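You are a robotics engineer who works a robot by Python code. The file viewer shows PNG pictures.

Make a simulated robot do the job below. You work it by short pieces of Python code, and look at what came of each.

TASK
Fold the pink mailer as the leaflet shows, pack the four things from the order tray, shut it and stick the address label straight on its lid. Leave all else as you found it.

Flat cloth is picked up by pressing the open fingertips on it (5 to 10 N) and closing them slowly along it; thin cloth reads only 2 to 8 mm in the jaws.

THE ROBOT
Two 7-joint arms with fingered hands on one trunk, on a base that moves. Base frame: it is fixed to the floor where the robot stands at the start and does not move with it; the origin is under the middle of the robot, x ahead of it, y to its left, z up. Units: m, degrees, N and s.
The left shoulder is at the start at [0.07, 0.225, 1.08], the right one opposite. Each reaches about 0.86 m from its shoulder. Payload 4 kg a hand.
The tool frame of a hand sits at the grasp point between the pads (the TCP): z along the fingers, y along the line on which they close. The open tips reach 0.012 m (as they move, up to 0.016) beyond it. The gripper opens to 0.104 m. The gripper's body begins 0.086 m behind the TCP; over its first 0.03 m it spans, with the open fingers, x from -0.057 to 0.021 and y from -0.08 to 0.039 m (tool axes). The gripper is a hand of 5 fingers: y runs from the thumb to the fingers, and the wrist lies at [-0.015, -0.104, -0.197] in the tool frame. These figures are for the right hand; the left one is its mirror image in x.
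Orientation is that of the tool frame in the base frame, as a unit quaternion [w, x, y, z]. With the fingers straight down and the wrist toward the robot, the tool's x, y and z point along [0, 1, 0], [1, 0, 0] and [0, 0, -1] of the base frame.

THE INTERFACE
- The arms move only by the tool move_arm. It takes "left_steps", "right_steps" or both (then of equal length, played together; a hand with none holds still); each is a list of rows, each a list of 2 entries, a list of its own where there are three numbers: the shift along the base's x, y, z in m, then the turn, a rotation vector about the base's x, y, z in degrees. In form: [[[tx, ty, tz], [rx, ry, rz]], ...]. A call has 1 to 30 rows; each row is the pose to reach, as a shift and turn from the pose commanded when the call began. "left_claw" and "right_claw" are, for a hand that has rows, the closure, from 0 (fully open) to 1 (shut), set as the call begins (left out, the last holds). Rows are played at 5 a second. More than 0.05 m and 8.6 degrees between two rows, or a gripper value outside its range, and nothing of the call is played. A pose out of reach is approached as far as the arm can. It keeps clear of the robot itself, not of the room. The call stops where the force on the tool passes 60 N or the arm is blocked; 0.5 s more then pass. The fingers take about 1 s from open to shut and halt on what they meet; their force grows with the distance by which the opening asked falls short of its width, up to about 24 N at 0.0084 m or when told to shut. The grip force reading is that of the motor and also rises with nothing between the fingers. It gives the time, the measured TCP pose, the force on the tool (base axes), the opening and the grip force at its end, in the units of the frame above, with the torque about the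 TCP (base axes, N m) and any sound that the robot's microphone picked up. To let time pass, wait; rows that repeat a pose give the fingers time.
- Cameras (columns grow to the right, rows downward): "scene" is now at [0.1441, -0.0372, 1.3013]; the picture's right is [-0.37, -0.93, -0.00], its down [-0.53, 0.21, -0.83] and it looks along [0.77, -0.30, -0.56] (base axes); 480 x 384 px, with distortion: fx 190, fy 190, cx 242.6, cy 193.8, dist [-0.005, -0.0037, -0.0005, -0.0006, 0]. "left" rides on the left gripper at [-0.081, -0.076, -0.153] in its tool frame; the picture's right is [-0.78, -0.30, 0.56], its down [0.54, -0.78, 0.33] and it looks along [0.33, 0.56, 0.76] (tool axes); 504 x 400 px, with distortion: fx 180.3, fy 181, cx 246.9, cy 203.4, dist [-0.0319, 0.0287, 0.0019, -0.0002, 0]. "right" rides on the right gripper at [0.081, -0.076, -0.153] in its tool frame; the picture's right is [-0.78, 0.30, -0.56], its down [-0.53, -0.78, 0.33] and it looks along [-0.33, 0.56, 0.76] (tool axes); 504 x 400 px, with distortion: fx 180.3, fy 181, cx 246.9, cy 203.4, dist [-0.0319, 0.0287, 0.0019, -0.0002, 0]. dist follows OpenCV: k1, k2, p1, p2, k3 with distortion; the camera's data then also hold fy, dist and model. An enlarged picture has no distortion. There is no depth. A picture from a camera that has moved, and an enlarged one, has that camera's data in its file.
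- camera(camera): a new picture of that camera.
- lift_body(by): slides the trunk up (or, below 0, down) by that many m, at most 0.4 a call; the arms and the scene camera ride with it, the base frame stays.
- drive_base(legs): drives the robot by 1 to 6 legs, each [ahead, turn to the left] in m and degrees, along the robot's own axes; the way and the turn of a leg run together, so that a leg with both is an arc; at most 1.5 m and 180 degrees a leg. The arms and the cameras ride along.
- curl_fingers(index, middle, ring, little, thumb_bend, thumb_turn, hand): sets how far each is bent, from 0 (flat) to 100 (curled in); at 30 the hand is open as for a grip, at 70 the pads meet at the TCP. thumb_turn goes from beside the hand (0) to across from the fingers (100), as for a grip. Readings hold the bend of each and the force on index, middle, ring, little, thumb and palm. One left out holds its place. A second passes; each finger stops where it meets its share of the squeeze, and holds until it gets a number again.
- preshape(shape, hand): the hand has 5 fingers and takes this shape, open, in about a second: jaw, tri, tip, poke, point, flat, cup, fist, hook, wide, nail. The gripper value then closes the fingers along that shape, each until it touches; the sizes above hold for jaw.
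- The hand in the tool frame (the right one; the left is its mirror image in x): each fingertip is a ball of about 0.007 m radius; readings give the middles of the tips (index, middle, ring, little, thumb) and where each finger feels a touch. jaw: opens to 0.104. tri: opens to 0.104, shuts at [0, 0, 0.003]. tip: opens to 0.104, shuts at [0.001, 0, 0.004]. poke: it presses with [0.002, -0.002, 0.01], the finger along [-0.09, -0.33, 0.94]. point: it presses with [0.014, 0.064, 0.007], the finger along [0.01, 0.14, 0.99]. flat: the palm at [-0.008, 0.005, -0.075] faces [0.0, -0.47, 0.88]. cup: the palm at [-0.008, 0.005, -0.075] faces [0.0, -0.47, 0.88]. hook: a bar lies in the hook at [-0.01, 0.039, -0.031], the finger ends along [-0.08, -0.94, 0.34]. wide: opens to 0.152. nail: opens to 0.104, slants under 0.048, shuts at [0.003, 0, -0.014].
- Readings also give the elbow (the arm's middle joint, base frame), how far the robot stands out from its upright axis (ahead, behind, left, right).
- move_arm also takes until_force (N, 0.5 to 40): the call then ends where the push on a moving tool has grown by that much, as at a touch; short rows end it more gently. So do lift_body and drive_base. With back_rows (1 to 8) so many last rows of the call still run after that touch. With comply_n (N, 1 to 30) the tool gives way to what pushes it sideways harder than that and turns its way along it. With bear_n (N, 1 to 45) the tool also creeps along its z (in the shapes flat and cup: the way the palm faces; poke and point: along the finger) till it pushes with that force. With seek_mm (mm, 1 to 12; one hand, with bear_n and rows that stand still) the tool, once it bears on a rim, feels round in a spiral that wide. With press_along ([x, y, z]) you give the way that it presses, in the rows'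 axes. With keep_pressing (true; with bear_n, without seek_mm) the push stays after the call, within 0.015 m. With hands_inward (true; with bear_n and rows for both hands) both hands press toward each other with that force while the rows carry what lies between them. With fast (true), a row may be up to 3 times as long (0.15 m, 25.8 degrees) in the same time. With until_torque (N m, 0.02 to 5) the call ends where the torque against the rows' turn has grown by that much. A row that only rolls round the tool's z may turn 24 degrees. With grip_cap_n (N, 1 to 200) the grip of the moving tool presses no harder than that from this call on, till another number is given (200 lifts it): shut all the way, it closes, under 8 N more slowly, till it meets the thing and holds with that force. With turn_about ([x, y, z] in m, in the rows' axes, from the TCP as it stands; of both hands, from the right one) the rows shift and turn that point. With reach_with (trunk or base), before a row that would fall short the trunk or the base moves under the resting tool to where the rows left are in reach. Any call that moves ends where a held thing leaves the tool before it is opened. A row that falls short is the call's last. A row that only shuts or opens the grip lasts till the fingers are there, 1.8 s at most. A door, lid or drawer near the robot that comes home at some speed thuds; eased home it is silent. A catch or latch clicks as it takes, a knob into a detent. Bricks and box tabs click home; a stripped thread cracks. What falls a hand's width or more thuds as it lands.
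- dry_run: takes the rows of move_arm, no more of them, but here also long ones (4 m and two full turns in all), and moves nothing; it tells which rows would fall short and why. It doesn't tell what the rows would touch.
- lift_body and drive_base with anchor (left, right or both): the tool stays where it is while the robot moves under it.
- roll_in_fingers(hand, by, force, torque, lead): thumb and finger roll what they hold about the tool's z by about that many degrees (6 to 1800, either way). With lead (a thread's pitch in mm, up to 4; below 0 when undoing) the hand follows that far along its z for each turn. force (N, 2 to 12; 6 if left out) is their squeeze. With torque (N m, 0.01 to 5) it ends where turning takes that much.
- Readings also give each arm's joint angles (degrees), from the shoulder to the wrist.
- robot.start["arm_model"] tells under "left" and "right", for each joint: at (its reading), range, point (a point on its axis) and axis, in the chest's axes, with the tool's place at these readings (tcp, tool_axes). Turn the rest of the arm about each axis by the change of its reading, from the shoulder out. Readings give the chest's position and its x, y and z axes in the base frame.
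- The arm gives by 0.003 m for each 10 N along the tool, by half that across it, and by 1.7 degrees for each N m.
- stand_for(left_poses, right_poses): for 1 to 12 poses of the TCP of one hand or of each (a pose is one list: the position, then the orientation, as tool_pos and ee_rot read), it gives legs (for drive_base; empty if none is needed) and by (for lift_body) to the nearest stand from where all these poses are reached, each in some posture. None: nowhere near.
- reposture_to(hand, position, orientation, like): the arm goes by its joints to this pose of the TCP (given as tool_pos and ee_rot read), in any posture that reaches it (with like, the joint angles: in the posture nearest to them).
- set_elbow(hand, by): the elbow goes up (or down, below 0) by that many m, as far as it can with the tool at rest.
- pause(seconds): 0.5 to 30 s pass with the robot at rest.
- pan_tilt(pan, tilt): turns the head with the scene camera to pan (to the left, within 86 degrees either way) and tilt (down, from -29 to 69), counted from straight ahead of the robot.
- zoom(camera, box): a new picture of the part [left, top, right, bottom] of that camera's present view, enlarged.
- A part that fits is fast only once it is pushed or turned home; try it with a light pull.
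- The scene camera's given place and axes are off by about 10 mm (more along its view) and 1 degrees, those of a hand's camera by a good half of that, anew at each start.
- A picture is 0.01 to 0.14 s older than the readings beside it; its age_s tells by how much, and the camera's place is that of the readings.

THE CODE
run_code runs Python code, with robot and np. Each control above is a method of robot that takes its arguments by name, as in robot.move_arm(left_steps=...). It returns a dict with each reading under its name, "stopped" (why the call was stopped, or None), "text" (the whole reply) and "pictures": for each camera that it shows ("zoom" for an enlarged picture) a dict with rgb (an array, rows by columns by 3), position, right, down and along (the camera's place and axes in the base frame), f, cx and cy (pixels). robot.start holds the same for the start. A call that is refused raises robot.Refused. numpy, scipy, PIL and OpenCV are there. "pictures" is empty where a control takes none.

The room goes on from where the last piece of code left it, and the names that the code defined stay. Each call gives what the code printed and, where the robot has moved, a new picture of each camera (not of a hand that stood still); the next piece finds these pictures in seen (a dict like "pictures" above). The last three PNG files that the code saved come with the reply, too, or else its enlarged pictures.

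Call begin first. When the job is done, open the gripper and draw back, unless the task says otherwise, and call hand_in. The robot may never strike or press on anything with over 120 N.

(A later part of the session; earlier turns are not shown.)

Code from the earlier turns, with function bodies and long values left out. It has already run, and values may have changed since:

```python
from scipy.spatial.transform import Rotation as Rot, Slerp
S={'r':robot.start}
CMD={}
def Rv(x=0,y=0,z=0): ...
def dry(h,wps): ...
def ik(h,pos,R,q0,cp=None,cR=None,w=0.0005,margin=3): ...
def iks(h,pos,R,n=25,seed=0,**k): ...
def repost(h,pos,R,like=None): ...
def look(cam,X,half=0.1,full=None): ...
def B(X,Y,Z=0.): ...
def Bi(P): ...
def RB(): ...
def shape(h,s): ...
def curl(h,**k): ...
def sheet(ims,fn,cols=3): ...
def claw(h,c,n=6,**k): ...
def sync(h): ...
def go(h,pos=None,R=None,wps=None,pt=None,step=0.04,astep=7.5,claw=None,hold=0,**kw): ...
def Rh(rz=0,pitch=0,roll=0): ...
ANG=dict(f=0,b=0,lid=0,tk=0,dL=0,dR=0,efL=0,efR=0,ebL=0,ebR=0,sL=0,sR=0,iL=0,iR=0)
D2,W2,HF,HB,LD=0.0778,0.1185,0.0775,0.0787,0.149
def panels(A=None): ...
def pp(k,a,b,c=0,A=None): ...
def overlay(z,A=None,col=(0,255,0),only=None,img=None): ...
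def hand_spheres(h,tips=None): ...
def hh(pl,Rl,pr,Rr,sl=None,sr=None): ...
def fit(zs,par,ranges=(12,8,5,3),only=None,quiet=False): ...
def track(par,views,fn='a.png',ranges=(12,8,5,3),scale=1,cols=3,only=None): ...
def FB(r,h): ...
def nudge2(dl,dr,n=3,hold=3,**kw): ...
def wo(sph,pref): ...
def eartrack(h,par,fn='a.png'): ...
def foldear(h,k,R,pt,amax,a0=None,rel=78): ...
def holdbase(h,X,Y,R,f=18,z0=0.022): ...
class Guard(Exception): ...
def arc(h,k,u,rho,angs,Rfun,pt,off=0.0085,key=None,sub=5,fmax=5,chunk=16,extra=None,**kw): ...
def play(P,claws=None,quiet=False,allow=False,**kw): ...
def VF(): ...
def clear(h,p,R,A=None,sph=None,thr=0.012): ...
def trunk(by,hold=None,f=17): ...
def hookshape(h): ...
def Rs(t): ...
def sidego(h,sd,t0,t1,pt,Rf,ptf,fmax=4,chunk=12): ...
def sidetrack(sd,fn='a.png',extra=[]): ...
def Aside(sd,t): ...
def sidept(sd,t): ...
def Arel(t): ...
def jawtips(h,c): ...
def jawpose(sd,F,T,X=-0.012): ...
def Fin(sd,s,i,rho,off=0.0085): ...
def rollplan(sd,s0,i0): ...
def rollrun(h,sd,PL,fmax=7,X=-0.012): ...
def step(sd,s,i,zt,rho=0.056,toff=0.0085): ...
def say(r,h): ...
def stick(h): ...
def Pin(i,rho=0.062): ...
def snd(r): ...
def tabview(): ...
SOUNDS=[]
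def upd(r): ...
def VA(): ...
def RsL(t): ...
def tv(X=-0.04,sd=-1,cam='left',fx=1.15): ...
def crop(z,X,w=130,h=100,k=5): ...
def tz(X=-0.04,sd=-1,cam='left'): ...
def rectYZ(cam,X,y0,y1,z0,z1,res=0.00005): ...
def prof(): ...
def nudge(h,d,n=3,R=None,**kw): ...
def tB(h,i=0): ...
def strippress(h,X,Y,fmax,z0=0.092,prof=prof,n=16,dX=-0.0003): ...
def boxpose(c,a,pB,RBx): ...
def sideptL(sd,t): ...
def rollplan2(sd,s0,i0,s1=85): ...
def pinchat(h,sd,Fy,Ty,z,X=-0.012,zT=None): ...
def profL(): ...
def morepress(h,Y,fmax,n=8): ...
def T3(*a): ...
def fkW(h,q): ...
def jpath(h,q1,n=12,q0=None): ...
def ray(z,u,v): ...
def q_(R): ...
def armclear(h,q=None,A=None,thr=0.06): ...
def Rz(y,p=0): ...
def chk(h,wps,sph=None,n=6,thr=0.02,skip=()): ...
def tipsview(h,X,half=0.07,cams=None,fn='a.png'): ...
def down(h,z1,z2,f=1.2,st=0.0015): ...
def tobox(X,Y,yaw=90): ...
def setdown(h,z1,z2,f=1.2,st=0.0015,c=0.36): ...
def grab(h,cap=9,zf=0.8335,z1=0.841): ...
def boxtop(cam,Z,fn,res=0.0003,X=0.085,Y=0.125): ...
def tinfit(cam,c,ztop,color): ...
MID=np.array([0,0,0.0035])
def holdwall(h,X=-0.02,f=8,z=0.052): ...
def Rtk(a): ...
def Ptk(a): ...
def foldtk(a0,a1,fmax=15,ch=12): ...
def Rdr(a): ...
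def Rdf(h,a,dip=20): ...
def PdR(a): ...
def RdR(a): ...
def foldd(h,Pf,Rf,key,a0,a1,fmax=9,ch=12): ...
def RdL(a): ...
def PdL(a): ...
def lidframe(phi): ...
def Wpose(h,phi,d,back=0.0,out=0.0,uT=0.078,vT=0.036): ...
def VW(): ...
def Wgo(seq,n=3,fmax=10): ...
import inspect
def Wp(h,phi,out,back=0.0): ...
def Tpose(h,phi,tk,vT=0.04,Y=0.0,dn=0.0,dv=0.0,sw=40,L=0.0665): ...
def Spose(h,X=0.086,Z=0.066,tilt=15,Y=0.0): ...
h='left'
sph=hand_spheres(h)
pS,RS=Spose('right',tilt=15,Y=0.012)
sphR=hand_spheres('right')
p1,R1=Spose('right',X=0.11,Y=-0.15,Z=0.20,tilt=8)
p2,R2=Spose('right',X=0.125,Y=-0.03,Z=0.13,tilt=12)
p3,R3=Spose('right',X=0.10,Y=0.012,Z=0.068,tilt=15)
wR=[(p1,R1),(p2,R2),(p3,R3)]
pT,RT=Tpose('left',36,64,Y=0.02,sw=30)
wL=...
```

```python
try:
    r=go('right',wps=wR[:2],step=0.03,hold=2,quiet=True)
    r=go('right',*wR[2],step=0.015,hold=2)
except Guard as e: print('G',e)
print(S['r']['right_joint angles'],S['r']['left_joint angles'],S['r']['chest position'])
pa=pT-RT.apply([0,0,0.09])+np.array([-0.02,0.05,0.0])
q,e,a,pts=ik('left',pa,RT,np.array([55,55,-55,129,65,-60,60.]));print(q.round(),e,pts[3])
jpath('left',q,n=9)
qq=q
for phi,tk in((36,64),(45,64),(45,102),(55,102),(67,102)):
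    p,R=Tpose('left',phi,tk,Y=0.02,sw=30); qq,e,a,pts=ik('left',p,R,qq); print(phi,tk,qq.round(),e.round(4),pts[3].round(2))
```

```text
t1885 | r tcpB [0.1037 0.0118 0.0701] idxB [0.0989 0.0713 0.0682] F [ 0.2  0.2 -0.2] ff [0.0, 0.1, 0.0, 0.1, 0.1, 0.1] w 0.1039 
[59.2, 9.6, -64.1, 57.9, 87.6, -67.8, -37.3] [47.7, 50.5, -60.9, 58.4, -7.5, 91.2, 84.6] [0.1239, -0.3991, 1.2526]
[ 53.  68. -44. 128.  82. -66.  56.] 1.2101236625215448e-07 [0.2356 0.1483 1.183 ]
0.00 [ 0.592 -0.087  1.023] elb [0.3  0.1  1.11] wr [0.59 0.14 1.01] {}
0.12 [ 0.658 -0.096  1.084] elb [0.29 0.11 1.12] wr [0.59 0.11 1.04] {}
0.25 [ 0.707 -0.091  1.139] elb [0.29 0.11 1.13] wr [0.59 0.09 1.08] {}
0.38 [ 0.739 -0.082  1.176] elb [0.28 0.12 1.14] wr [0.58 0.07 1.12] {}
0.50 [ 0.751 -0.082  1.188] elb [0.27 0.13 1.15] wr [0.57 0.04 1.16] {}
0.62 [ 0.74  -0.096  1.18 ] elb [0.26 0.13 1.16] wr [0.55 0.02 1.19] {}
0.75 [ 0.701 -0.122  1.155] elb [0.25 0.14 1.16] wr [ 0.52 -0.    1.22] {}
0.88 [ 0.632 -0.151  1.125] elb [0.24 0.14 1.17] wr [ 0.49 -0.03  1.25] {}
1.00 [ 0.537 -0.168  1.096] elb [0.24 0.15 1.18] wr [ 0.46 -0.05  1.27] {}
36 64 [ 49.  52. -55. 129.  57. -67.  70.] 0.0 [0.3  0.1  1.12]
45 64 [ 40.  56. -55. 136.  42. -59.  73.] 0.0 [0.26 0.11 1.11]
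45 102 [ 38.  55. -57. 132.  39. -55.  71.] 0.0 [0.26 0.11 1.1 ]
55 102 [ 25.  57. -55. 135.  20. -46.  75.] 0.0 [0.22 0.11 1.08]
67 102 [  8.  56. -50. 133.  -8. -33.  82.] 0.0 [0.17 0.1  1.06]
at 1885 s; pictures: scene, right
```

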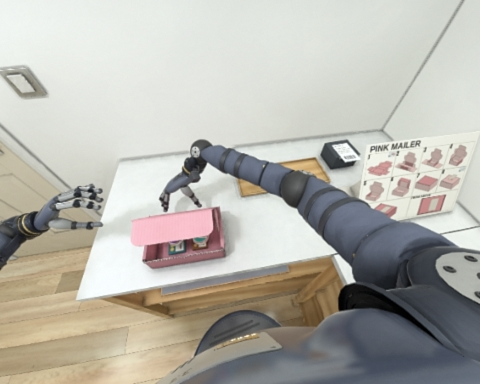

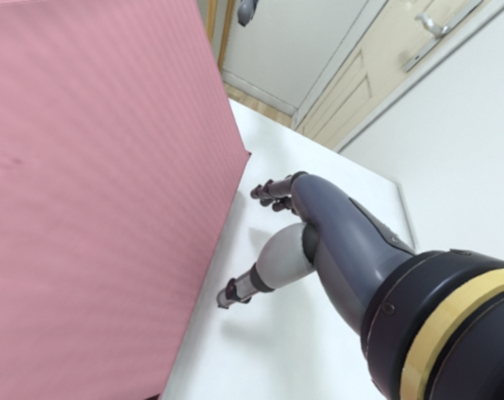

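```python
try:
    r=go('right',*Spose('right',X=0.0855,Y=0.012,Z=0.065,tilt=15),step=0.004,hold=3)
    print(tB('right',0).round(4),tB('right',4).round(4))
    r=repost('left',pa,RT,like=q); sync('left')
    r=go('left',pT-RT.apply([0,0,0.03]),RT,step=0.02,hold=3)
    print(r['left_joint angles'],r['left_bend'])
except Guard as e: print('G',e)
def VT(): return [('scene',B(0.0,0,0.11),0.22),('left',B(-0.06,0.0,0.13),0.13)]
zs=track(['x','y','a','lid','tk','f'],VT(),cols=2)
```

```text
t1886 | r tcpB [0.0889 0.0127 0.0671] idxB [0.0843 0.0721 0.0652] F [-0.3 -0.1  0.4] ff [0.0, 0.0, 0.0, 0.1, 0.0, 0.1] w 0.1039 
[0.0843 0.0721 0.0652] [ 0.0855 -0.0475  0.0659]
t 1890.4 stopped: None
  left [ 0.5364 -0.1671  1.0968] [ 0.142  0.686  0.677 -0.224] F [0.0, -0.7, 0.2] w 0.0524 ff [0.0, 0.1, 0.0, 0.0, 0.0, 0.0]
  q [52.1, 68.3, -42.8, 128.3, 82.2, -65.9, 55.5] elbow [0.2353, 0.1506, 1.1819]
t1892 | l tcpB [-0.0199  0.0364  0.2258] idxB [0.0124 0.0285 0.2217] F [-0.2  0.1 -0.3] ff [0.0, 0.0, 0.1, 0.0, 0.1, 0.0] w 0.0524 
[50.6, 53.1, -51.3, 129.4, 62.6, -69.0, 67.7] [50.0, 42.0, 30.0, 26.0, 48.0, 100.0]
fit n=364 med=0.56px {'x': 567.1, 'y': -285.6, 'a': -2.3, 'lid': 32.4, 'tk': 62.7, 'f': 88.0}
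at 1892 s; pictures: scene, right, left, a.png
```

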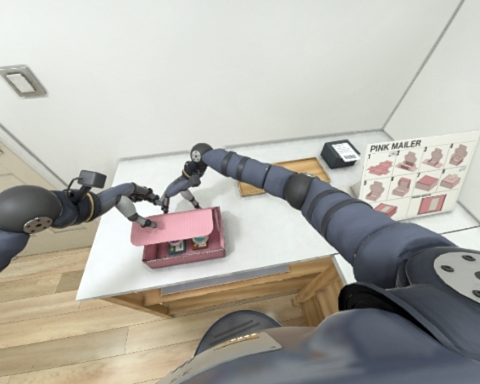

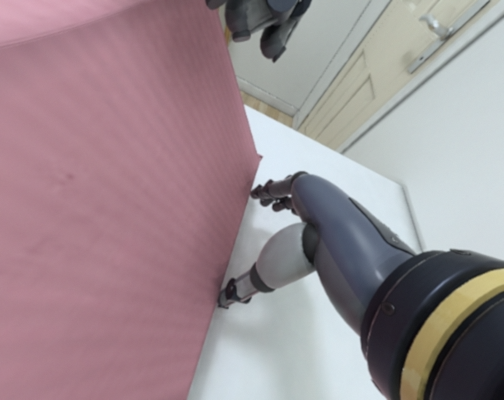

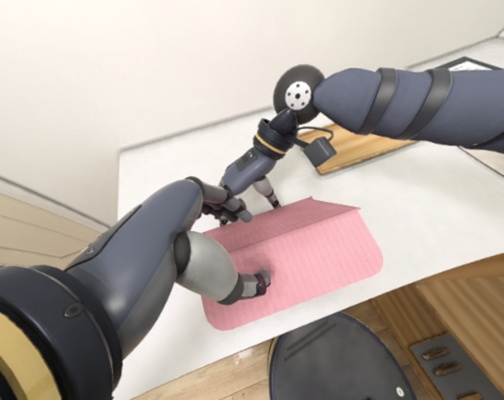

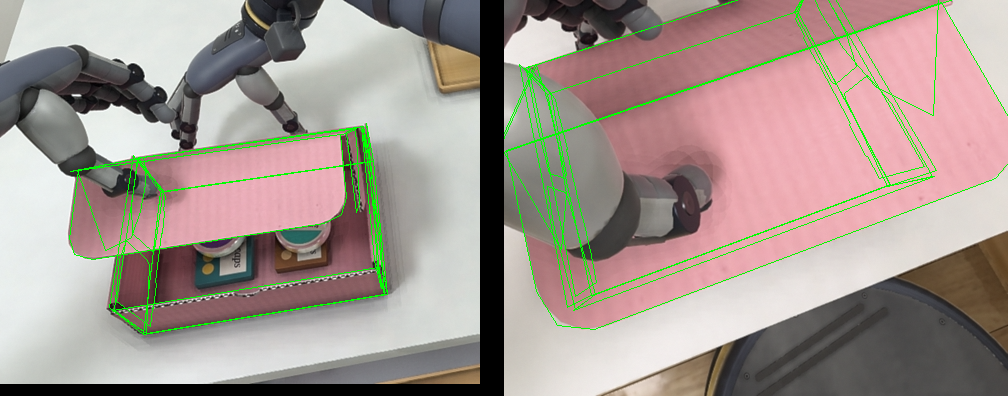

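```python
def Tgo(seq,fmax=12,n=3,**k):
    for a,b in zip(seq[:-1],seq[1:]):
        W=[Tpose('left',*(np.array(a)+(np.array(b)-np.array(a))*t),**{**dict(Y=0.02,sw=30),**k}) for t in np.linspace(0,1,n+1)[1:]]
        r=go('left',wps=W,step=0.01,hold=3,quiet=True)
        print(b,'L',FB(r,'left').round(1),r['left_finger forces'],tB('left',4).round(4),tB('left',0).round(4),'R',FB(r,'right').round(1),np.array(r['right_finger forces'])[[0,4]])
        if np.linalg.norm(FB(r,'left'))>fmax: raise Guard('force')
try:
    go('left',*Tpose('left',36,61,Y=0.02,sw=30),step=0.008,hold=2,quiet=True)
    Tgo([(36,61),(40,68),(44,76),(47,84),(50,91)])
except Guard as e: print('G',e)
ANG['lid']=47;ANG['tk']=88
zs=track(['x','y','a','b','lid','tk'],VT(),cols=2)
```

```text
(40, 68) L [-0.2 -0.1  1.3] [0.0, 0.1, 0.1, 0.1, 1.5, 0.0] [-0.0636  0.0204  0.1894] [0.0042 0.0143 0.1879] R [ 0.  0. -0.] [0.1 0.1]
(44, 76) L [-0.9  0.2  1.3] [0.0, 0.1, 0.0, 0.0, 1.2, 0.0] [-0.0712  0.0192  0.174 ] [-0.0033  0.0124  0.1773] R [-0.   0.2  0.1] [0. 0.]
(47, 84) L [-1.5 -0.5  2.3] [0.1, 0.0, 0.0, 0.0, 2.5, 0.0] [-0.0721  0.0199  0.1613] [-0.0045  0.0145  0.1684] R [-0.3  0.3  0.1] [0.1 0. ]
(50, 91) L [-2.2 -0.1  2.5] [0.0, 0.1, 0.0, 0.0, 2.9, 0.1] [-0.0755  0.0198  0.1499] [-0.0081  0.0142  0.1605] R [-0.2 -0.1 -0.1] [0. 0.]
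fit n=408 med=0.55px {'x': 566.9, 'y': -286.0, 'a': -2.4, 'b': 91.9, 'lid': 50.1, 'tk': 82.5}
at 1900 s; pictures: scene, left, a.png
```

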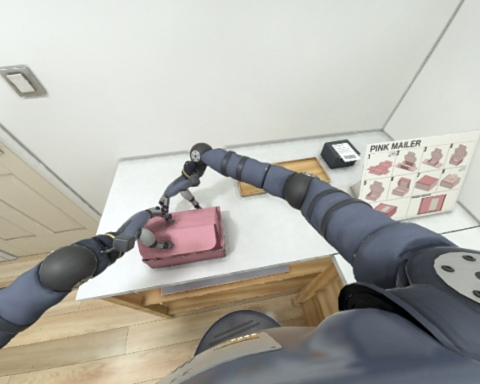

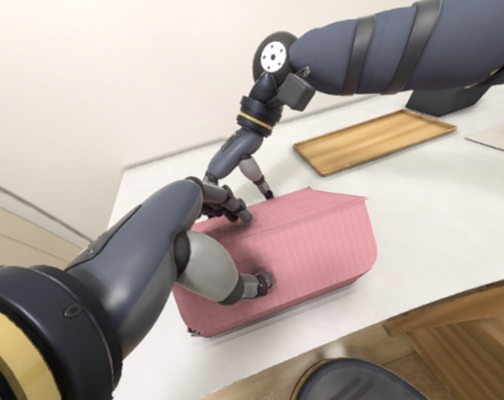

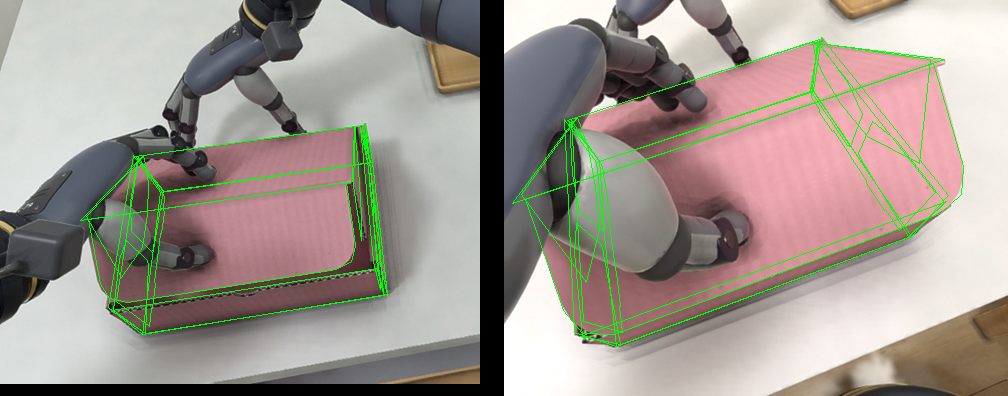

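```python
def tinfo():
    t=Bi(pp('tk',0,0.0725,-0.0013)); w=Bi(pp('f',0,HF,0.0013)); hg=lidframe(0)[0]
    o,u,v,n,_=panels()['tk']; T=tB('left',4)-o; o2,u2,v2,n2,_=panels()['lid']; I=tB('left',0)-o2
    print('phi %.1f tk %.1f'%(ANG['lid']+ANG['b']-90,ANG['tk']),'tip',t.round(4),'wall',w.round(4),'r_tip %.4f r_wall %.4f'%(np.linalg.norm(t-hg),np.linalg.norm(w-hg)),'thumb v %.4f n %.4f'%(T@v,T@n),'index u %.4f n %.4f'%(I@v2,I@n2))
tinfo()
try:
    Tgo([(50,91),(50,98),(50.5,105)])
except Guard as e: print('G',e)
ANG['tk']=95
zs=track(['x','y','a','b','lid','tk'],VT(),cols=2); tinfo()
```

```text
phi 52.0 tk 82.5 tip [-0.0948  0.      0.1214] wall [-0.0793  0.      0.0783] r_tip 0.1751 r_wall 0.1545 thumb v 0.0387 n -0.0080 index u 0.1154 n -0.0127
(50, 98) L [-2.7  1.   3. ] [0.1, 0.0, 0.0, 0.0, 3.8, 0.0] [-0.0705  0.021   0.1471] [-0.0015  0.0149  0.1574] R [ 0.8 -0.  -0.2] [0.2 0.6]
(50.5, 105) L [-3.   0.1  2.6] [0.0, 0.0, 0.0, 0.1, 4.1, 0.1] [-0.0692  0.0194  0.1428] [0.0008 0.0137 0.1538] R [ 1.4 -1.   0.2] [0.1 1.3]
fit n=432 med=0.49px {'x': 569.0, 'y': -286.3, 'a': -2.4, 'b': 91.5, 'lid': 52.0, 'tk': 89.8}
phi 53.5 tk 89.8 tip [-0.0883  0.      0.1107] wall [-0.0793 -0.      0.0783] r_tip 0.1671 r_wall 0.1551 thumb v 0.0366 n -0.0068 index u 0.1062 n -0.0139
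at 1904 s; pictures: scene, right, left, a.png
```

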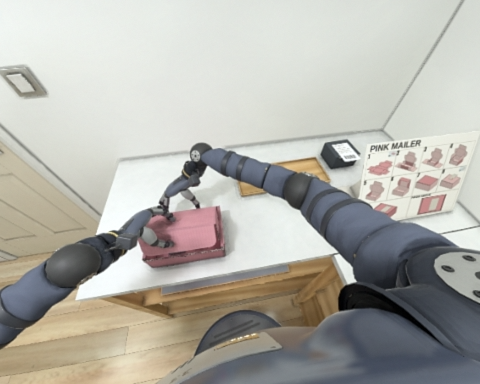

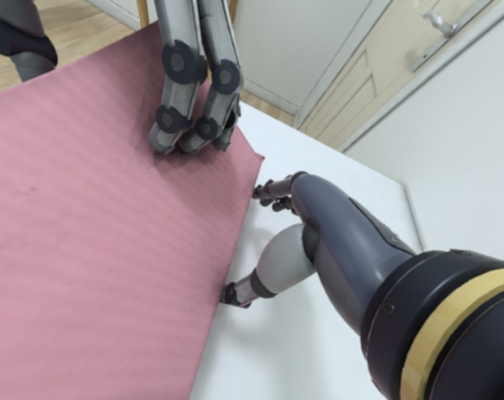

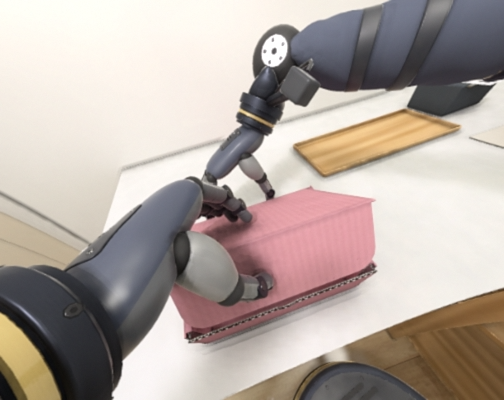

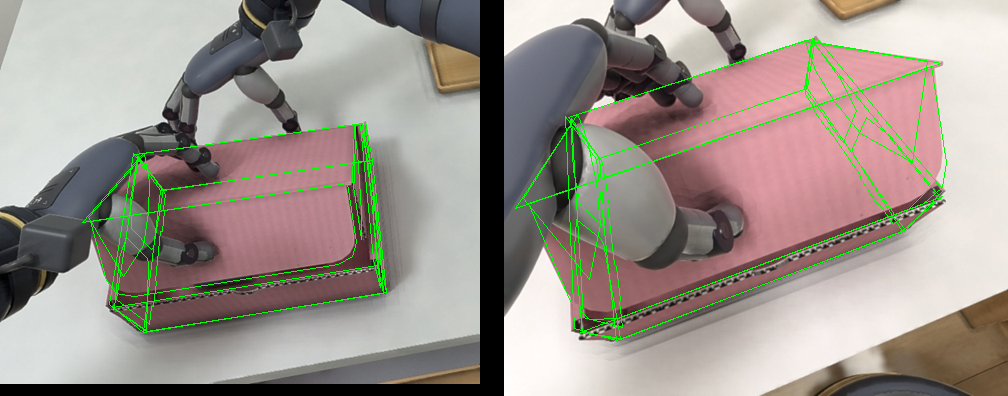

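```python
ANG['tk']=94
fit(zs,['lid','tk'],ranges=(5,4,3),only=['lid','tk']); tinfo()
z2=[look('scene',B(-0.07,-0.06,0.10),0.08),look('left',B(-0.07,-0.06,0.10),0.08)]
sheet([overlay(z) for z in z2]+[np.array(z['rgb']) for z in z2],'a.png',2)
```

```text
fit n=127 med=0.50px {'lid': 52.0, 'tk': 93.5}
phi 53.5 tk 93.5 tip [-0.0845 -0.      0.108 ] wall [-0.0793 -0.      0.0783] r_tip 0.1628 r_wall 0.1551 thumb v 0.0362 n -0.0092 index u 0.1062 n -0.0139
at 1907 s; pictures: a.png
```

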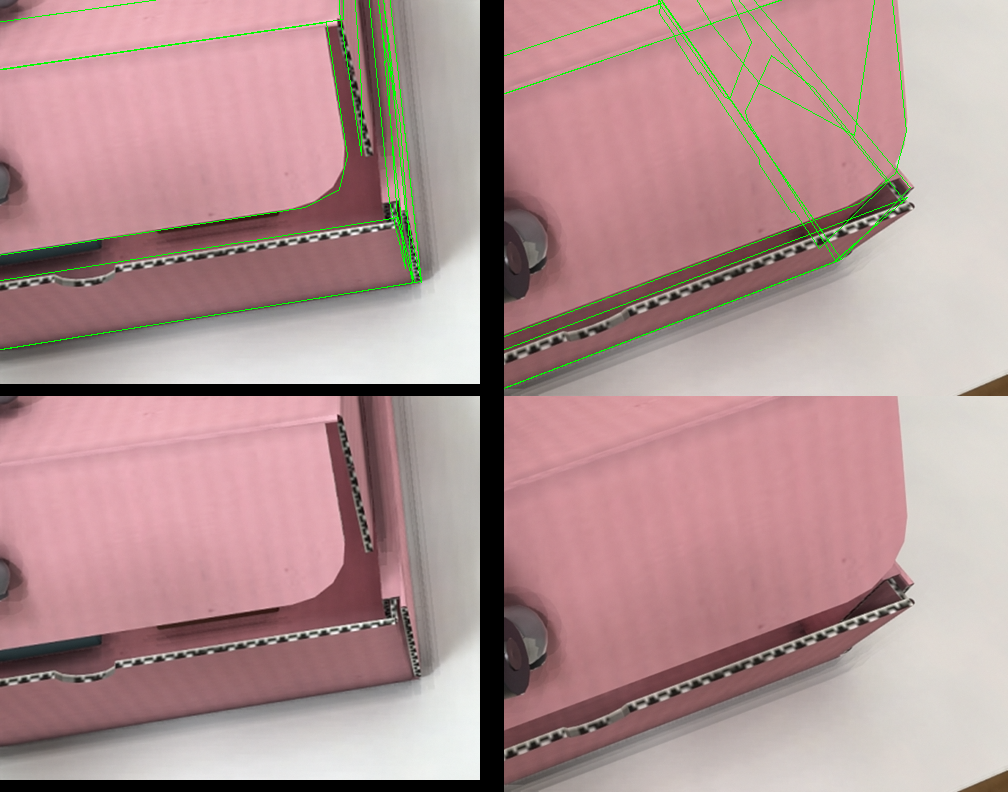

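```python
kw=dict(Y=0.02,sw=30,vT=0.036)
p0,R0=Tpose('left',53.5,93.5,**kw); OFF=CMD['left'][0]-p0; dR=CMD['left'][1]*R0.inv(); print(OFF,np.degrees(dR.magnitude()))
def Tgo2(seq,fmax=9,n=2):
    for a,b in zip(seq[:-1],seq[1:]):
        W=[Tpose('left',*(np.array(a)+(np.array(b)-np.array(a))*t),**kw) for t in np.linspace(0,1,n+1)[1:]]
        r=go('left',wps=[(p+OFF,dR*R) for p,R in W],step=0.01,hold=3,quiet=True)
        print(b,'L',FB(r,'left').round(1),r['left_finger forces'],tB('left',4).round(4),tB('left',0).round(4),'R',FB(r,'right').round(1),np.array(r['right_finger forces'])[[0,4]])
        if np.linalg.norm(FB(r,'left'))>fmax: raise Guard('force')
try:
    Tgo2([(53.5,93.5),(55,98),(57,102),(59,103)])
except Guard as e: print('G',e)
ANG['lid']=57.5;ANG['tk']=101
zs=[look(*v) for v in VT()]; fit(zs,['x','y','a','b','lid','tk','f'],ranges=(6,4,3)); tinfo()
z2=[look('scene',B(-0.07,-0.06,0.09),0.08),look('left',B(-0.07,-0.06,0.09),0.08)]
sheet([overlay(z) for z in zs]+[np.array(z['rgb']) for z in z2],'a.png',2)
```

```text
[ 0.0043  0.     -0.0001] 1.7883130185740392
(55, 98) L [-2.8  0.5  2.6] [0.1, 0.0, 0.0, 0.1, 3.7, 0.1] [-0.0689  0.0178  0.1352] [-0.0005  0.0128  0.1484] R [ 1.6 -0.2 -0.9] [0.1 1.7]
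(57, 102) L [-3.2  0.5  2.7] [0.0, 0.0, 0.0, 0.0, 3.7, 0.0] [-0.07    0.0176  0.1282] [-0.002   0.0122  0.1435] R [ 1.9 -0.7 -0.4] [0.3 1.6]
(59, 103) L [-2.9  0.6  2.4] [0.0, 0.0, 0.0, 0.0, 3.7, 0.1] [-0.0695  0.017   0.1238] [-0.002   0.0121  0.1414] R [ 1.8 -0.2 -0.8] [0.2 1.7]
fit n=439 med=1.12px {'x': 571.1, 'y': -286.2, 'a': -2.5, 'b': 92.8, 'lid': 56.3, 'tk': 104.3, 'f': 87.6}
phi 59.1 tk 104.3 tip [-0.0758  0.      0.0868] wall [-0.0798  0.      0.0783] r_tip 0.1499 r_wall 0.1538 thumb v 0.0358 n -0.0078 index u 0.0988 n -0.0131
at 1916 s; pictures: scene, left, a.png
```

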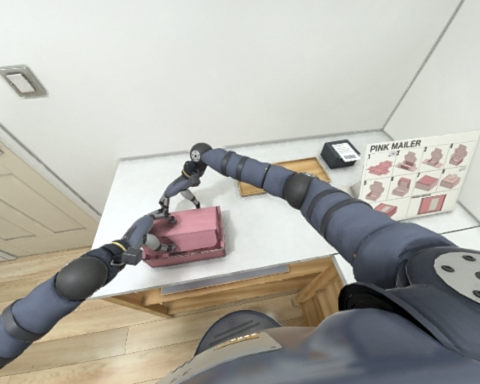

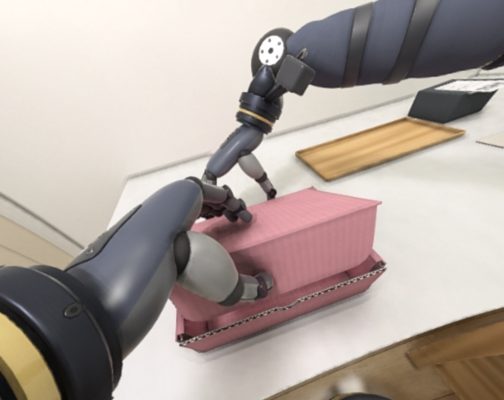

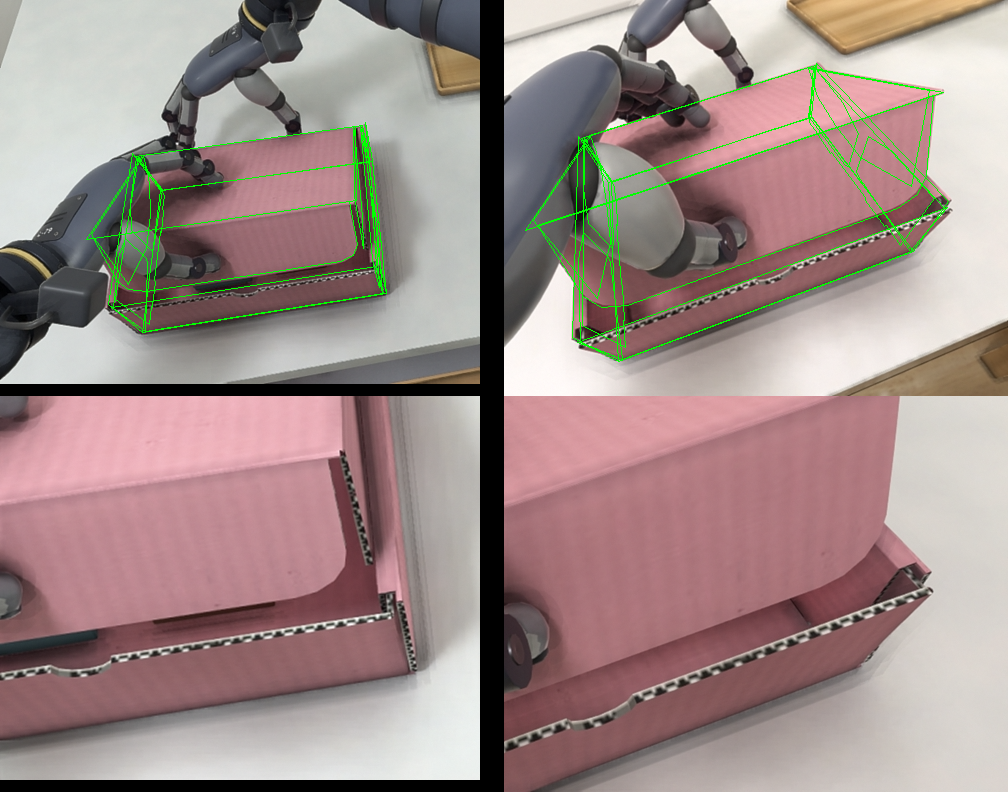

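```python
p0,R0=Tpose('left',59.1,104.3,**kw); OFF=CMD['left'][0]-p0; dR=CMD['left'][1]*R0.inv(); print(OFF,np.degrees(dR.magnitude()))
try:
    Tgo2([(59.1,104.3),(62,104),(65,103.5),(68.5,102)],fmax=8)
except Guard as e: print('G',e)
ANG['lid']=66;ANG['tk']=102
zs=[look(*v) for v in VT()]; fit(zs,['x','y','a','b','lid','tk','f'],ranges=(6,4,3)); tinfo()
z2=[look('scene',B(-0.07,-0.06,0.09),0.08),look('left',B(-0.07,-0.06,0.09),0.08)]
sheet([overlay(z) for z in zs]+[np.array(z['rgb']) for z in z2],'a.png',2)
print(S['r']['left_joint angles'])
```

```text
[ 0.0034 -0.0002  0.0006] 1.6902901676881341
(62, 104) L [-2.7 -0.2  2.2] [0.1, 0.1, 0.0, 0.0, 3.1, 0.1] [-0.0745  0.0179  0.1161] [-0.0081  0.0128  0.1372] R [ 2.   0.1 -0.6] [0.1 1.8]
(65, 103.5) L [-3.2 -0.1  2.1] [0.0, 0.0, 0.0, 0.0, 2.9, 0.0] [-0.0758  0.0179  0.108 ] [-0.0115  0.0126  0.1328] R [ 2.3 -0.2 -0.1] [0.2 1.8]
(68.5, 102) L [-2.2 -0.3  1.4] [0.4, 0.0, 0.1, 0.0, 2.3, 0.0] [-0.0788  0.0186  0.0991] [-0.0159  0.0135  0.1273] R [ 1.7 -0.3  0. ] [0.1 1.8]
fit n=384 med=0.93px {'x': 570.4, 'y': -285.9, 'a': -2.5, 'b': 92.5, 'lid': 64.2, 'tk': 103.0, 'f': 87.9}
phi 66.7 tk 103.0 tip [-0.0767  0.      0.0674] wall [-0.0793  0.      0.0783] r_tip 0.1516 r_wall 0.1537 thumb v 0.0415 n -0.0083 index u 0.1012 n -0.0085
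[11.8, 54.7, -51.2, 131.8, -1.6, -34.7, 78.5]
at 1926 s; pictures: scene, left, a.png
```

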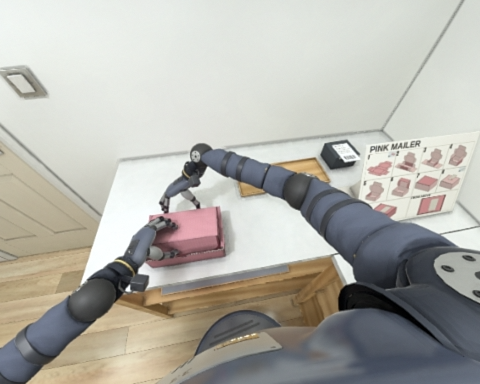

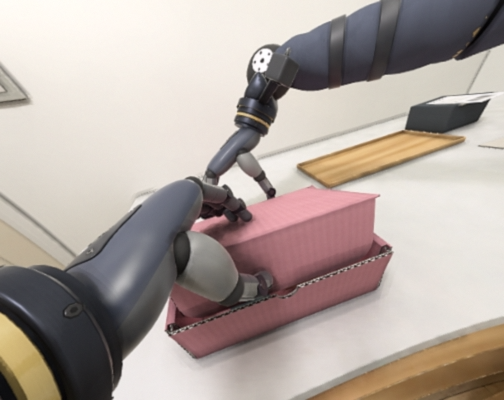

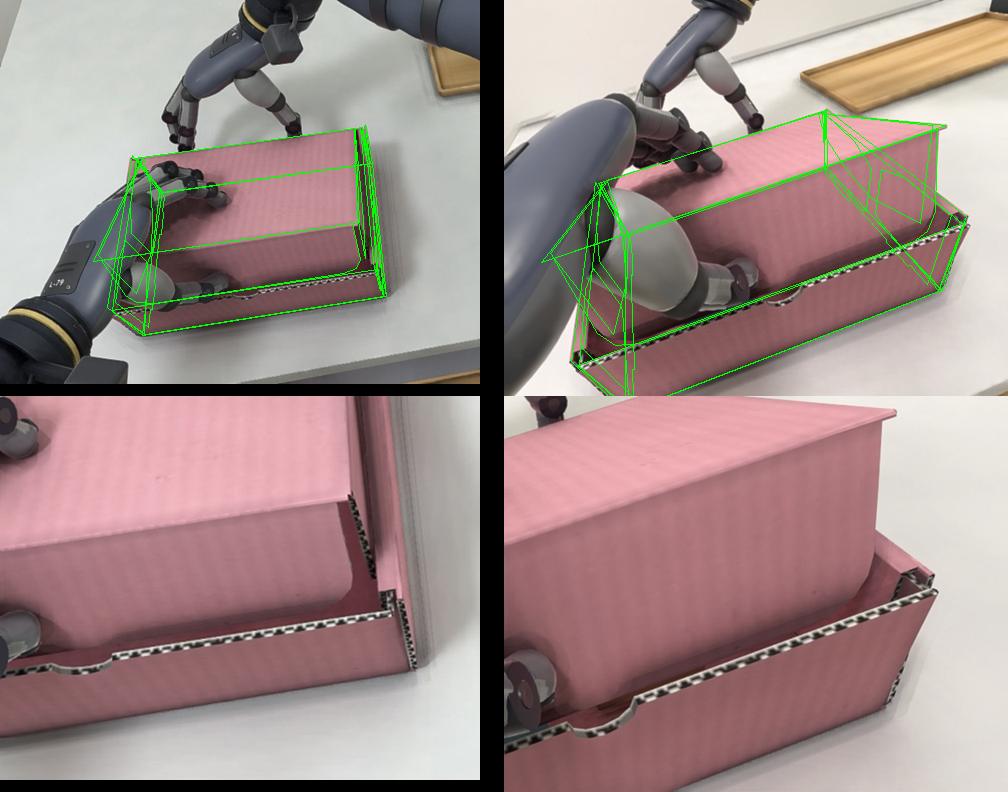

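```python
r=curl('left',thumb_bend=28); print(FB(r,'left').round(1),FB(r,'right').round(1),tB('left',4).round(4))
sync('left')
ti=np.array(S['r']['left_fingertips'][0]); R=CMD['left'][1]; sph=hand_spheres('left')
def Ipose(phi,u=0.105,dn=0.0,Y=0.013,R=None):
    R=R or CMD['left'][1]; o,v,n=lidframe(phi); return B(*(o+u*v+(dn-0.0083)*n+np.array([0,Y,0])))-R.apply(ti),R
q=np.array(S['r']['left_joint angles'])
for phi in (68,75,82,90):
    p,R=Ipose(phi); q,e,a,_=ik('left',p,R,q); print(phi,(p-CMD['left'][0]).round(4),clear('left',p,R,A={'lid':phi-(ANG['b']-90),'tk':103-(phi-67)*0.6},sph=sph,thr=0.02),q.round())
z2=[look('scene',B(-0.07,-0.06,0.09),0.08),look('left',B(-0.07,-0.06,0.09),0.08)]
sheet([np.array(z['rgb']) for z in z2],'a.png',2)
```

```text
left [50.0, 42.0, 30.0, 26.0, 33.0, 100.0] [[-0.0066, 0.0326, 0.0044], [0.0117, 0.0441, 0.0037], [0.0269, 0.0603, 0.0002], [0.0453, 0.0601, -0.0206], [0.0046, -0.061, 0.0014]] [0.1, 0.0, 0.0, 0.1, 0.0, 0.1]
[-0.5  0.1  0.3] [ 0.9 -0.2 -0.1] [-0.099   0.0243  0.0885]
68 [-0.006  -0.0002 -0.0013] {'f': (17, 'th2-'), 'lid': (0, 'idx2-'), 'tk': (20, 'palm-')} [  9.  55. -50. 133.  -4. -35.  80.]
75 [-0.011   0.     -0.0131] {'lid': (0, 'idx2-')} [  7.  54. -50. 131.  -7. -33.  80.]
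82 [-0.0145  0.0002 -0.0255] {'lid': (-1, 'mid2-')} [  5.  54. -49. 130.  -9. -31.  81.]
90 [-0.0167  0.0003 -0.04  ] {'lid': (-3, 'mid2-')} [  3.  52. -49. 128. -12. -29.  81.]
at 1931 s; pictures: scene, right, left, a.png
```

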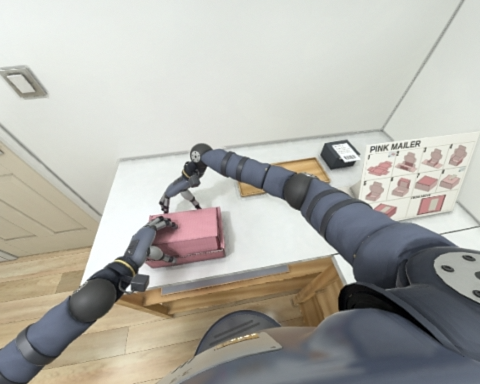

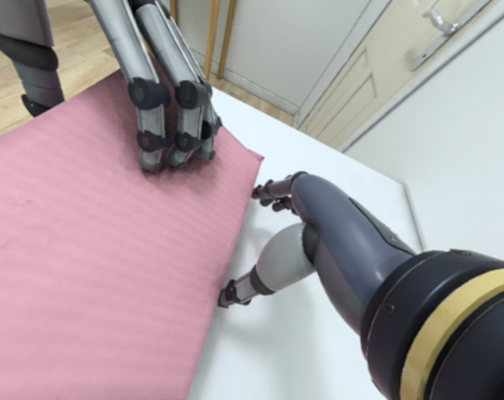

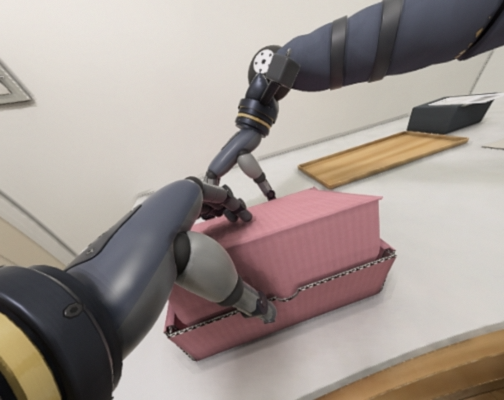

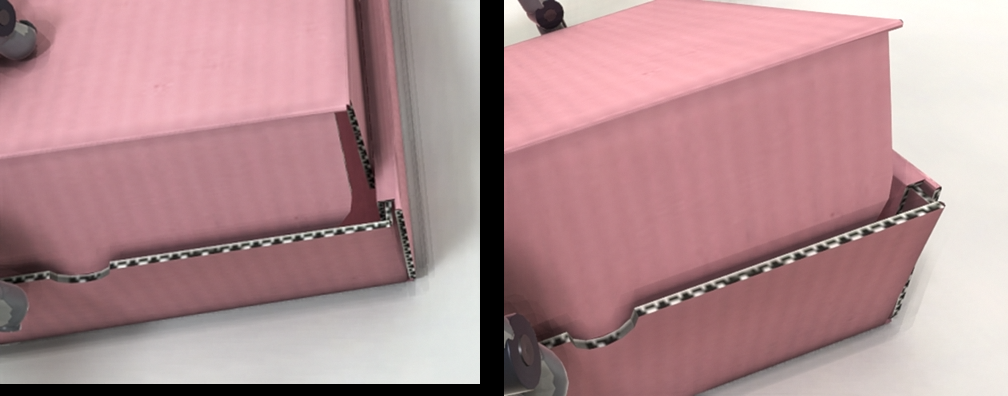

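```python
try:
    nudge('right',(0.008,0,0),n=2,hold=1,quiet=True)
    for phi in (69,73,77,81,84,87):
        r=go('left',*Ipose(phi,u=0.103),step=0.004,hold=3,quiet=True)
        print(phi,FB(r,'left').round(1),r['left_finger forces'],tB('left',0).round(4),tB('left',1).round(4))
        if np.linalg.norm(FB(r,'left'))>9: break
except Guard as e: print('G',e)
ANG['lid']=phi-2.5;ANG['tk']=92
def VT(): return [('scene',B(0.0,0,0.07),0.19),('left',B(-0.04,-0.02,0.07),0.13)]
zs=[look(*v) for v in VT()]; fit(zs,['x','y','a','b','lid','f'],ranges=(6,4,3)); tinfo()
sheet([overlay(z) for z in zs]+[np.array(z['rgb']) for z in zs],'a.png',2)
```

```text
69 [1.8 0.6 3. ] [0.6, 2.5, 0.0, 0.1, 0.1, 0.0] [-0.0163  0.0127  0.1262] [-0.0047  0.0284  0.1209]
73 [1.2 0.1 2.7] [0.0, 3.0, 0.0, 0.0, 0.1, 0.1] [-0.0208  0.0135  0.1206] [-0.0088  0.0288  0.118 ]
77 [ 0.4 -0.4  3.5] [0.0, 3.2, 0.1, 0.0, 0.0, 0.0] [-0.0234  0.0136  0.1112] [-0.0119  0.0278  0.1067]
81 [ 0.4 -0.5  3.3] [0.0, 3.6, 0.1, 0.0, 0.1, 0.1] [-0.0251  0.014   0.1048] [-0.0103  0.0311  0.1003]
84 [ 1.2 -0.2  2.8] [0.0, 2.9, 0.0, 0.0, 0.0, 0.0] [-0.0257  0.0132  0.0992] [-0.0141  0.0307  0.0928]
87 [ 0.8 -0.5  3.2] [0.0, 3.0, 0.0, 0.1, 0.0, 0.0] [-0.0283  0.0141  0.0941] [-0.0167  0.0316  0.0877]
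fit n=338 med=0.55px {'x': 565.4, 'y': -286.4, 'a': -2.7, 'b': 91.7, 'lid': 83.7, 'f': 88.0}
phi 85.4 tk 92.0 tip [-0.0776 -0.      0.0191] wall [-0.0792  0.      0.0783] r_tip 0.1646 r_wall 0.1547 thumb v 0.0368 n -0.0341 index u 0.0997 n -0.0067
at 1941 s; pictures: scene, right, left, a.png
```

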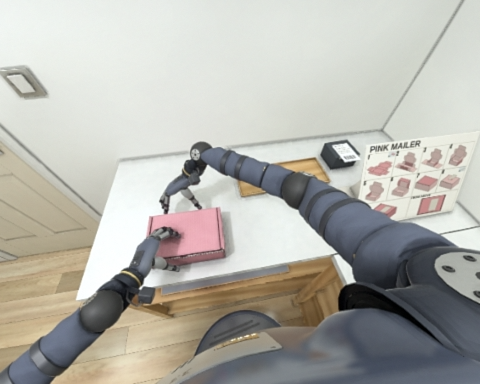

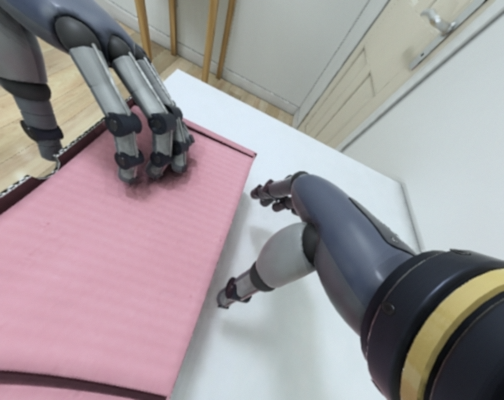

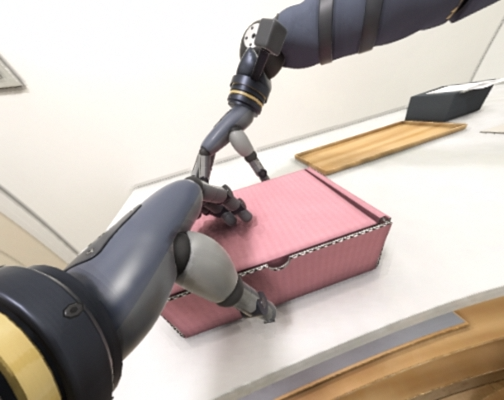

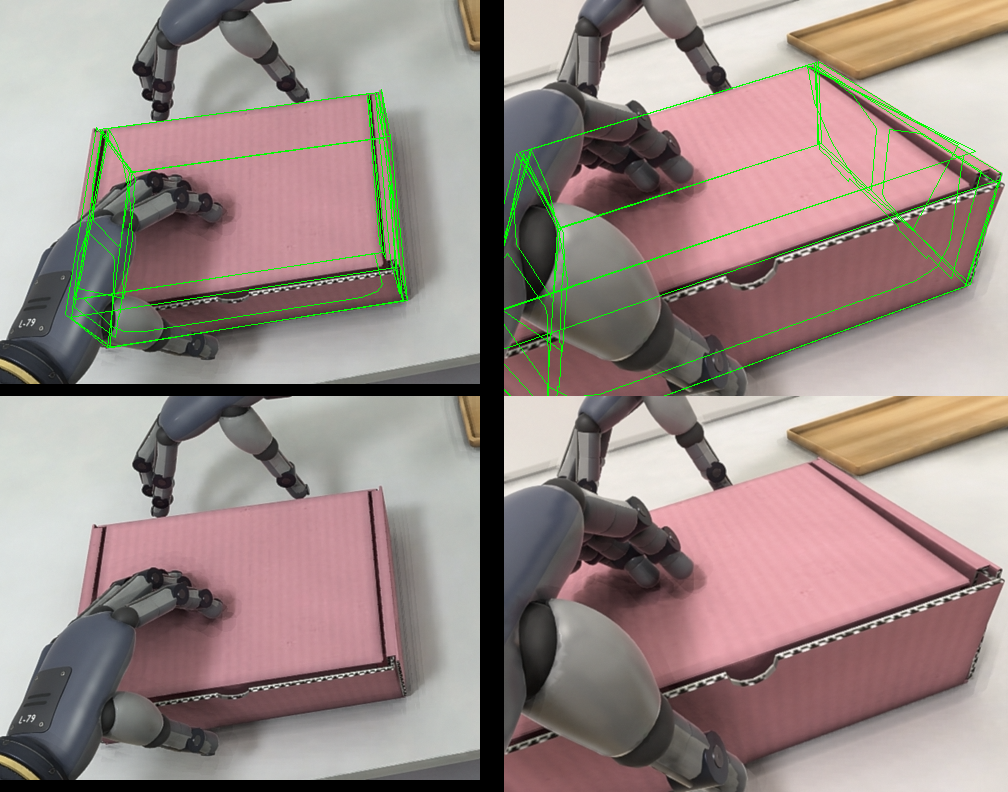

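```python
try:
    for i in range(4):
        r=nudge('left',(0,0,0.003),n=2,hold=3,quiet=True)
        print(FB(r,'left').round(1),r['left_finger forces'],tB('left',1).round(4))
    r=nudge('left',(-0.01,0.0,0.03),n=3,hold=3,quiet=True)
except Guard as e: print('G',e)
ANG['lid']=87;ANG['tk']=90
zs=[look(*v) for v in VT()]; fit(zs,['x','y','a','b','lid','f'],ranges=(5,4,3)); tinfo()
z2=[look('left',B(-0.07,-0.10,0.08),0.05),look('scene',B(-0.07,-0.10,0.08),0.05)]
sheet([overlay(z) for z in zs]+[np.array(z['rgb']) for z in z2],'a.png',2); print(SOUNDS[-3:])
```

```text
[0.7 0.  1.2] [0.1, 1.2, 0.0, 0.0, 0.0, 0.0] [-0.0132  0.0309  0.0887]
[-0.1 -0.1 -0.2] [0.0, 0.1, 0.0, 0.0, 0.0, 0.0] [-0.0149  0.0329  0.091 ]
[-0.2  0.2  0.1] [0.0, 0.1, 0.1, 0.1, 0.0, 0.1] [-0.0149  0.0316  0.0936]
[-0.1  0.1  0. ] [0.0, 0.0, 0.0, 0.0, 0.1, 0.0] [-0.014   0.0327  0.0956]
fit n=367 med=0.80px {'x': 565.0, 'y': -287.8, 'a': -2.7, 'b': 91.7, 'lid': 91.6, 'f': 88.0}
phi 93.3 tk 90.0 tip [-0.0705  0.     -0.0015] wall [-0.0792  0.      0.0783] r_tip 0.1669 r_wall 0.1546 thumb v -0.0289 n -0.0417 index u 0.1031 n -0.0616
[(1304.7, 'heard: click, click'), (1306.0, 'heard: click, click, click, click, click, click'), (1310.7, 'heard: click, click')]
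at 1946 s; pictures: scene, left, a.png
```

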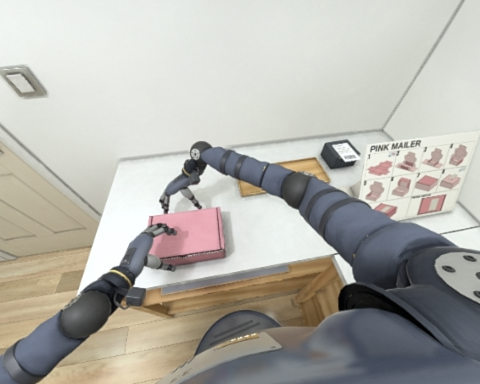

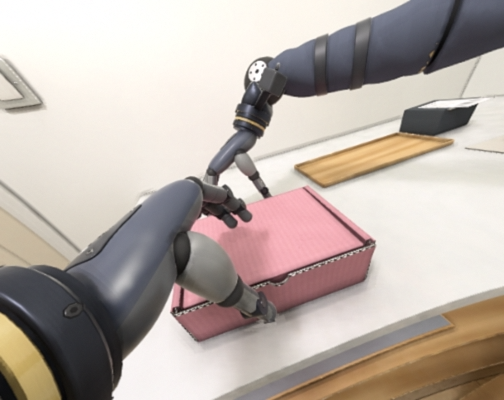

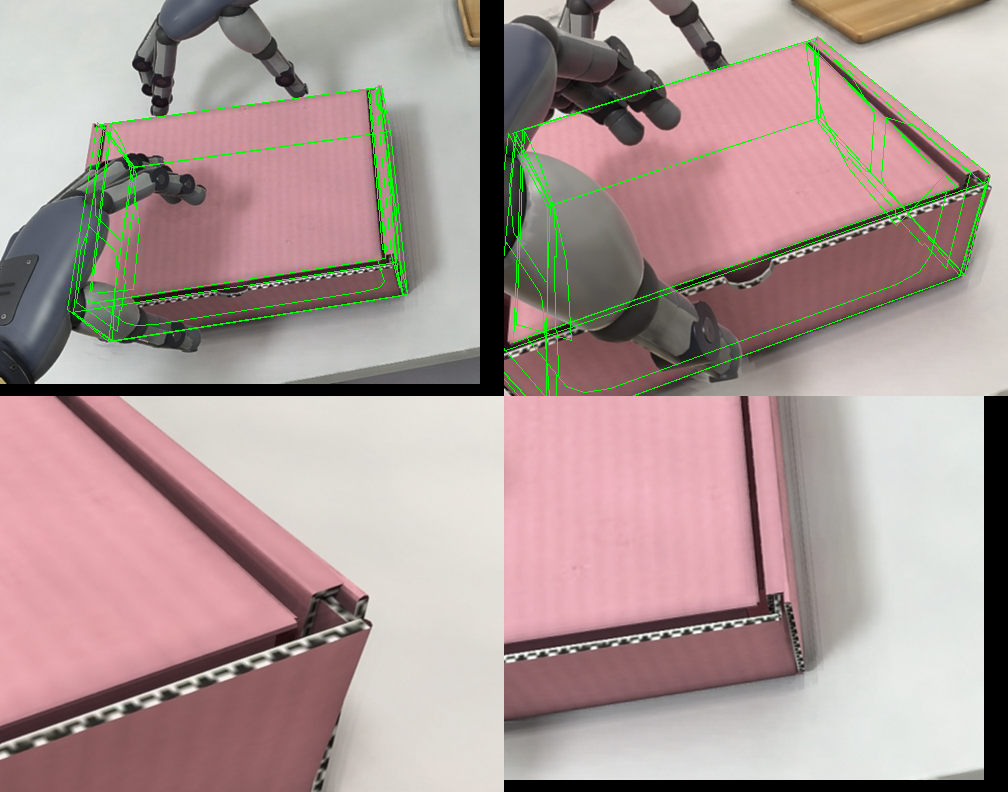

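```python
try:
    r=nudge2((-0.01,0.05,0.08),(0.01,-0.03,0.09),n=4,hold=1,quiet=True)
    r=nudge2((0.0,0.10,0.03),(-0.02,-0.11,0.04),n=4,hold=2,quiet=True)
except Guard as e: print('G',e)
print(S['r']['left_joint angles'],S['r']['right_joint angles'],CMD['left'][0],CMD['right'][0])
```

```text
>> left hand out of reach, approached as far as the arm can: row 4 (row 4: joint 4 at its end (1 is at the shoulder); short by 0.019 m and 0.0 degrees)
G short: None
[10.6, 71.1, -42.5, 144.0, 6.1, -34.4, 84.5] [64.2, 16.0, -60.3, 69.3, 89.1, -76.0, -28.9] [ 0.4981 -0.2205  1.006 ] [ 0.6736 -0.3081  0.9766]
at 1948 s; pictures: scene, right, left
```

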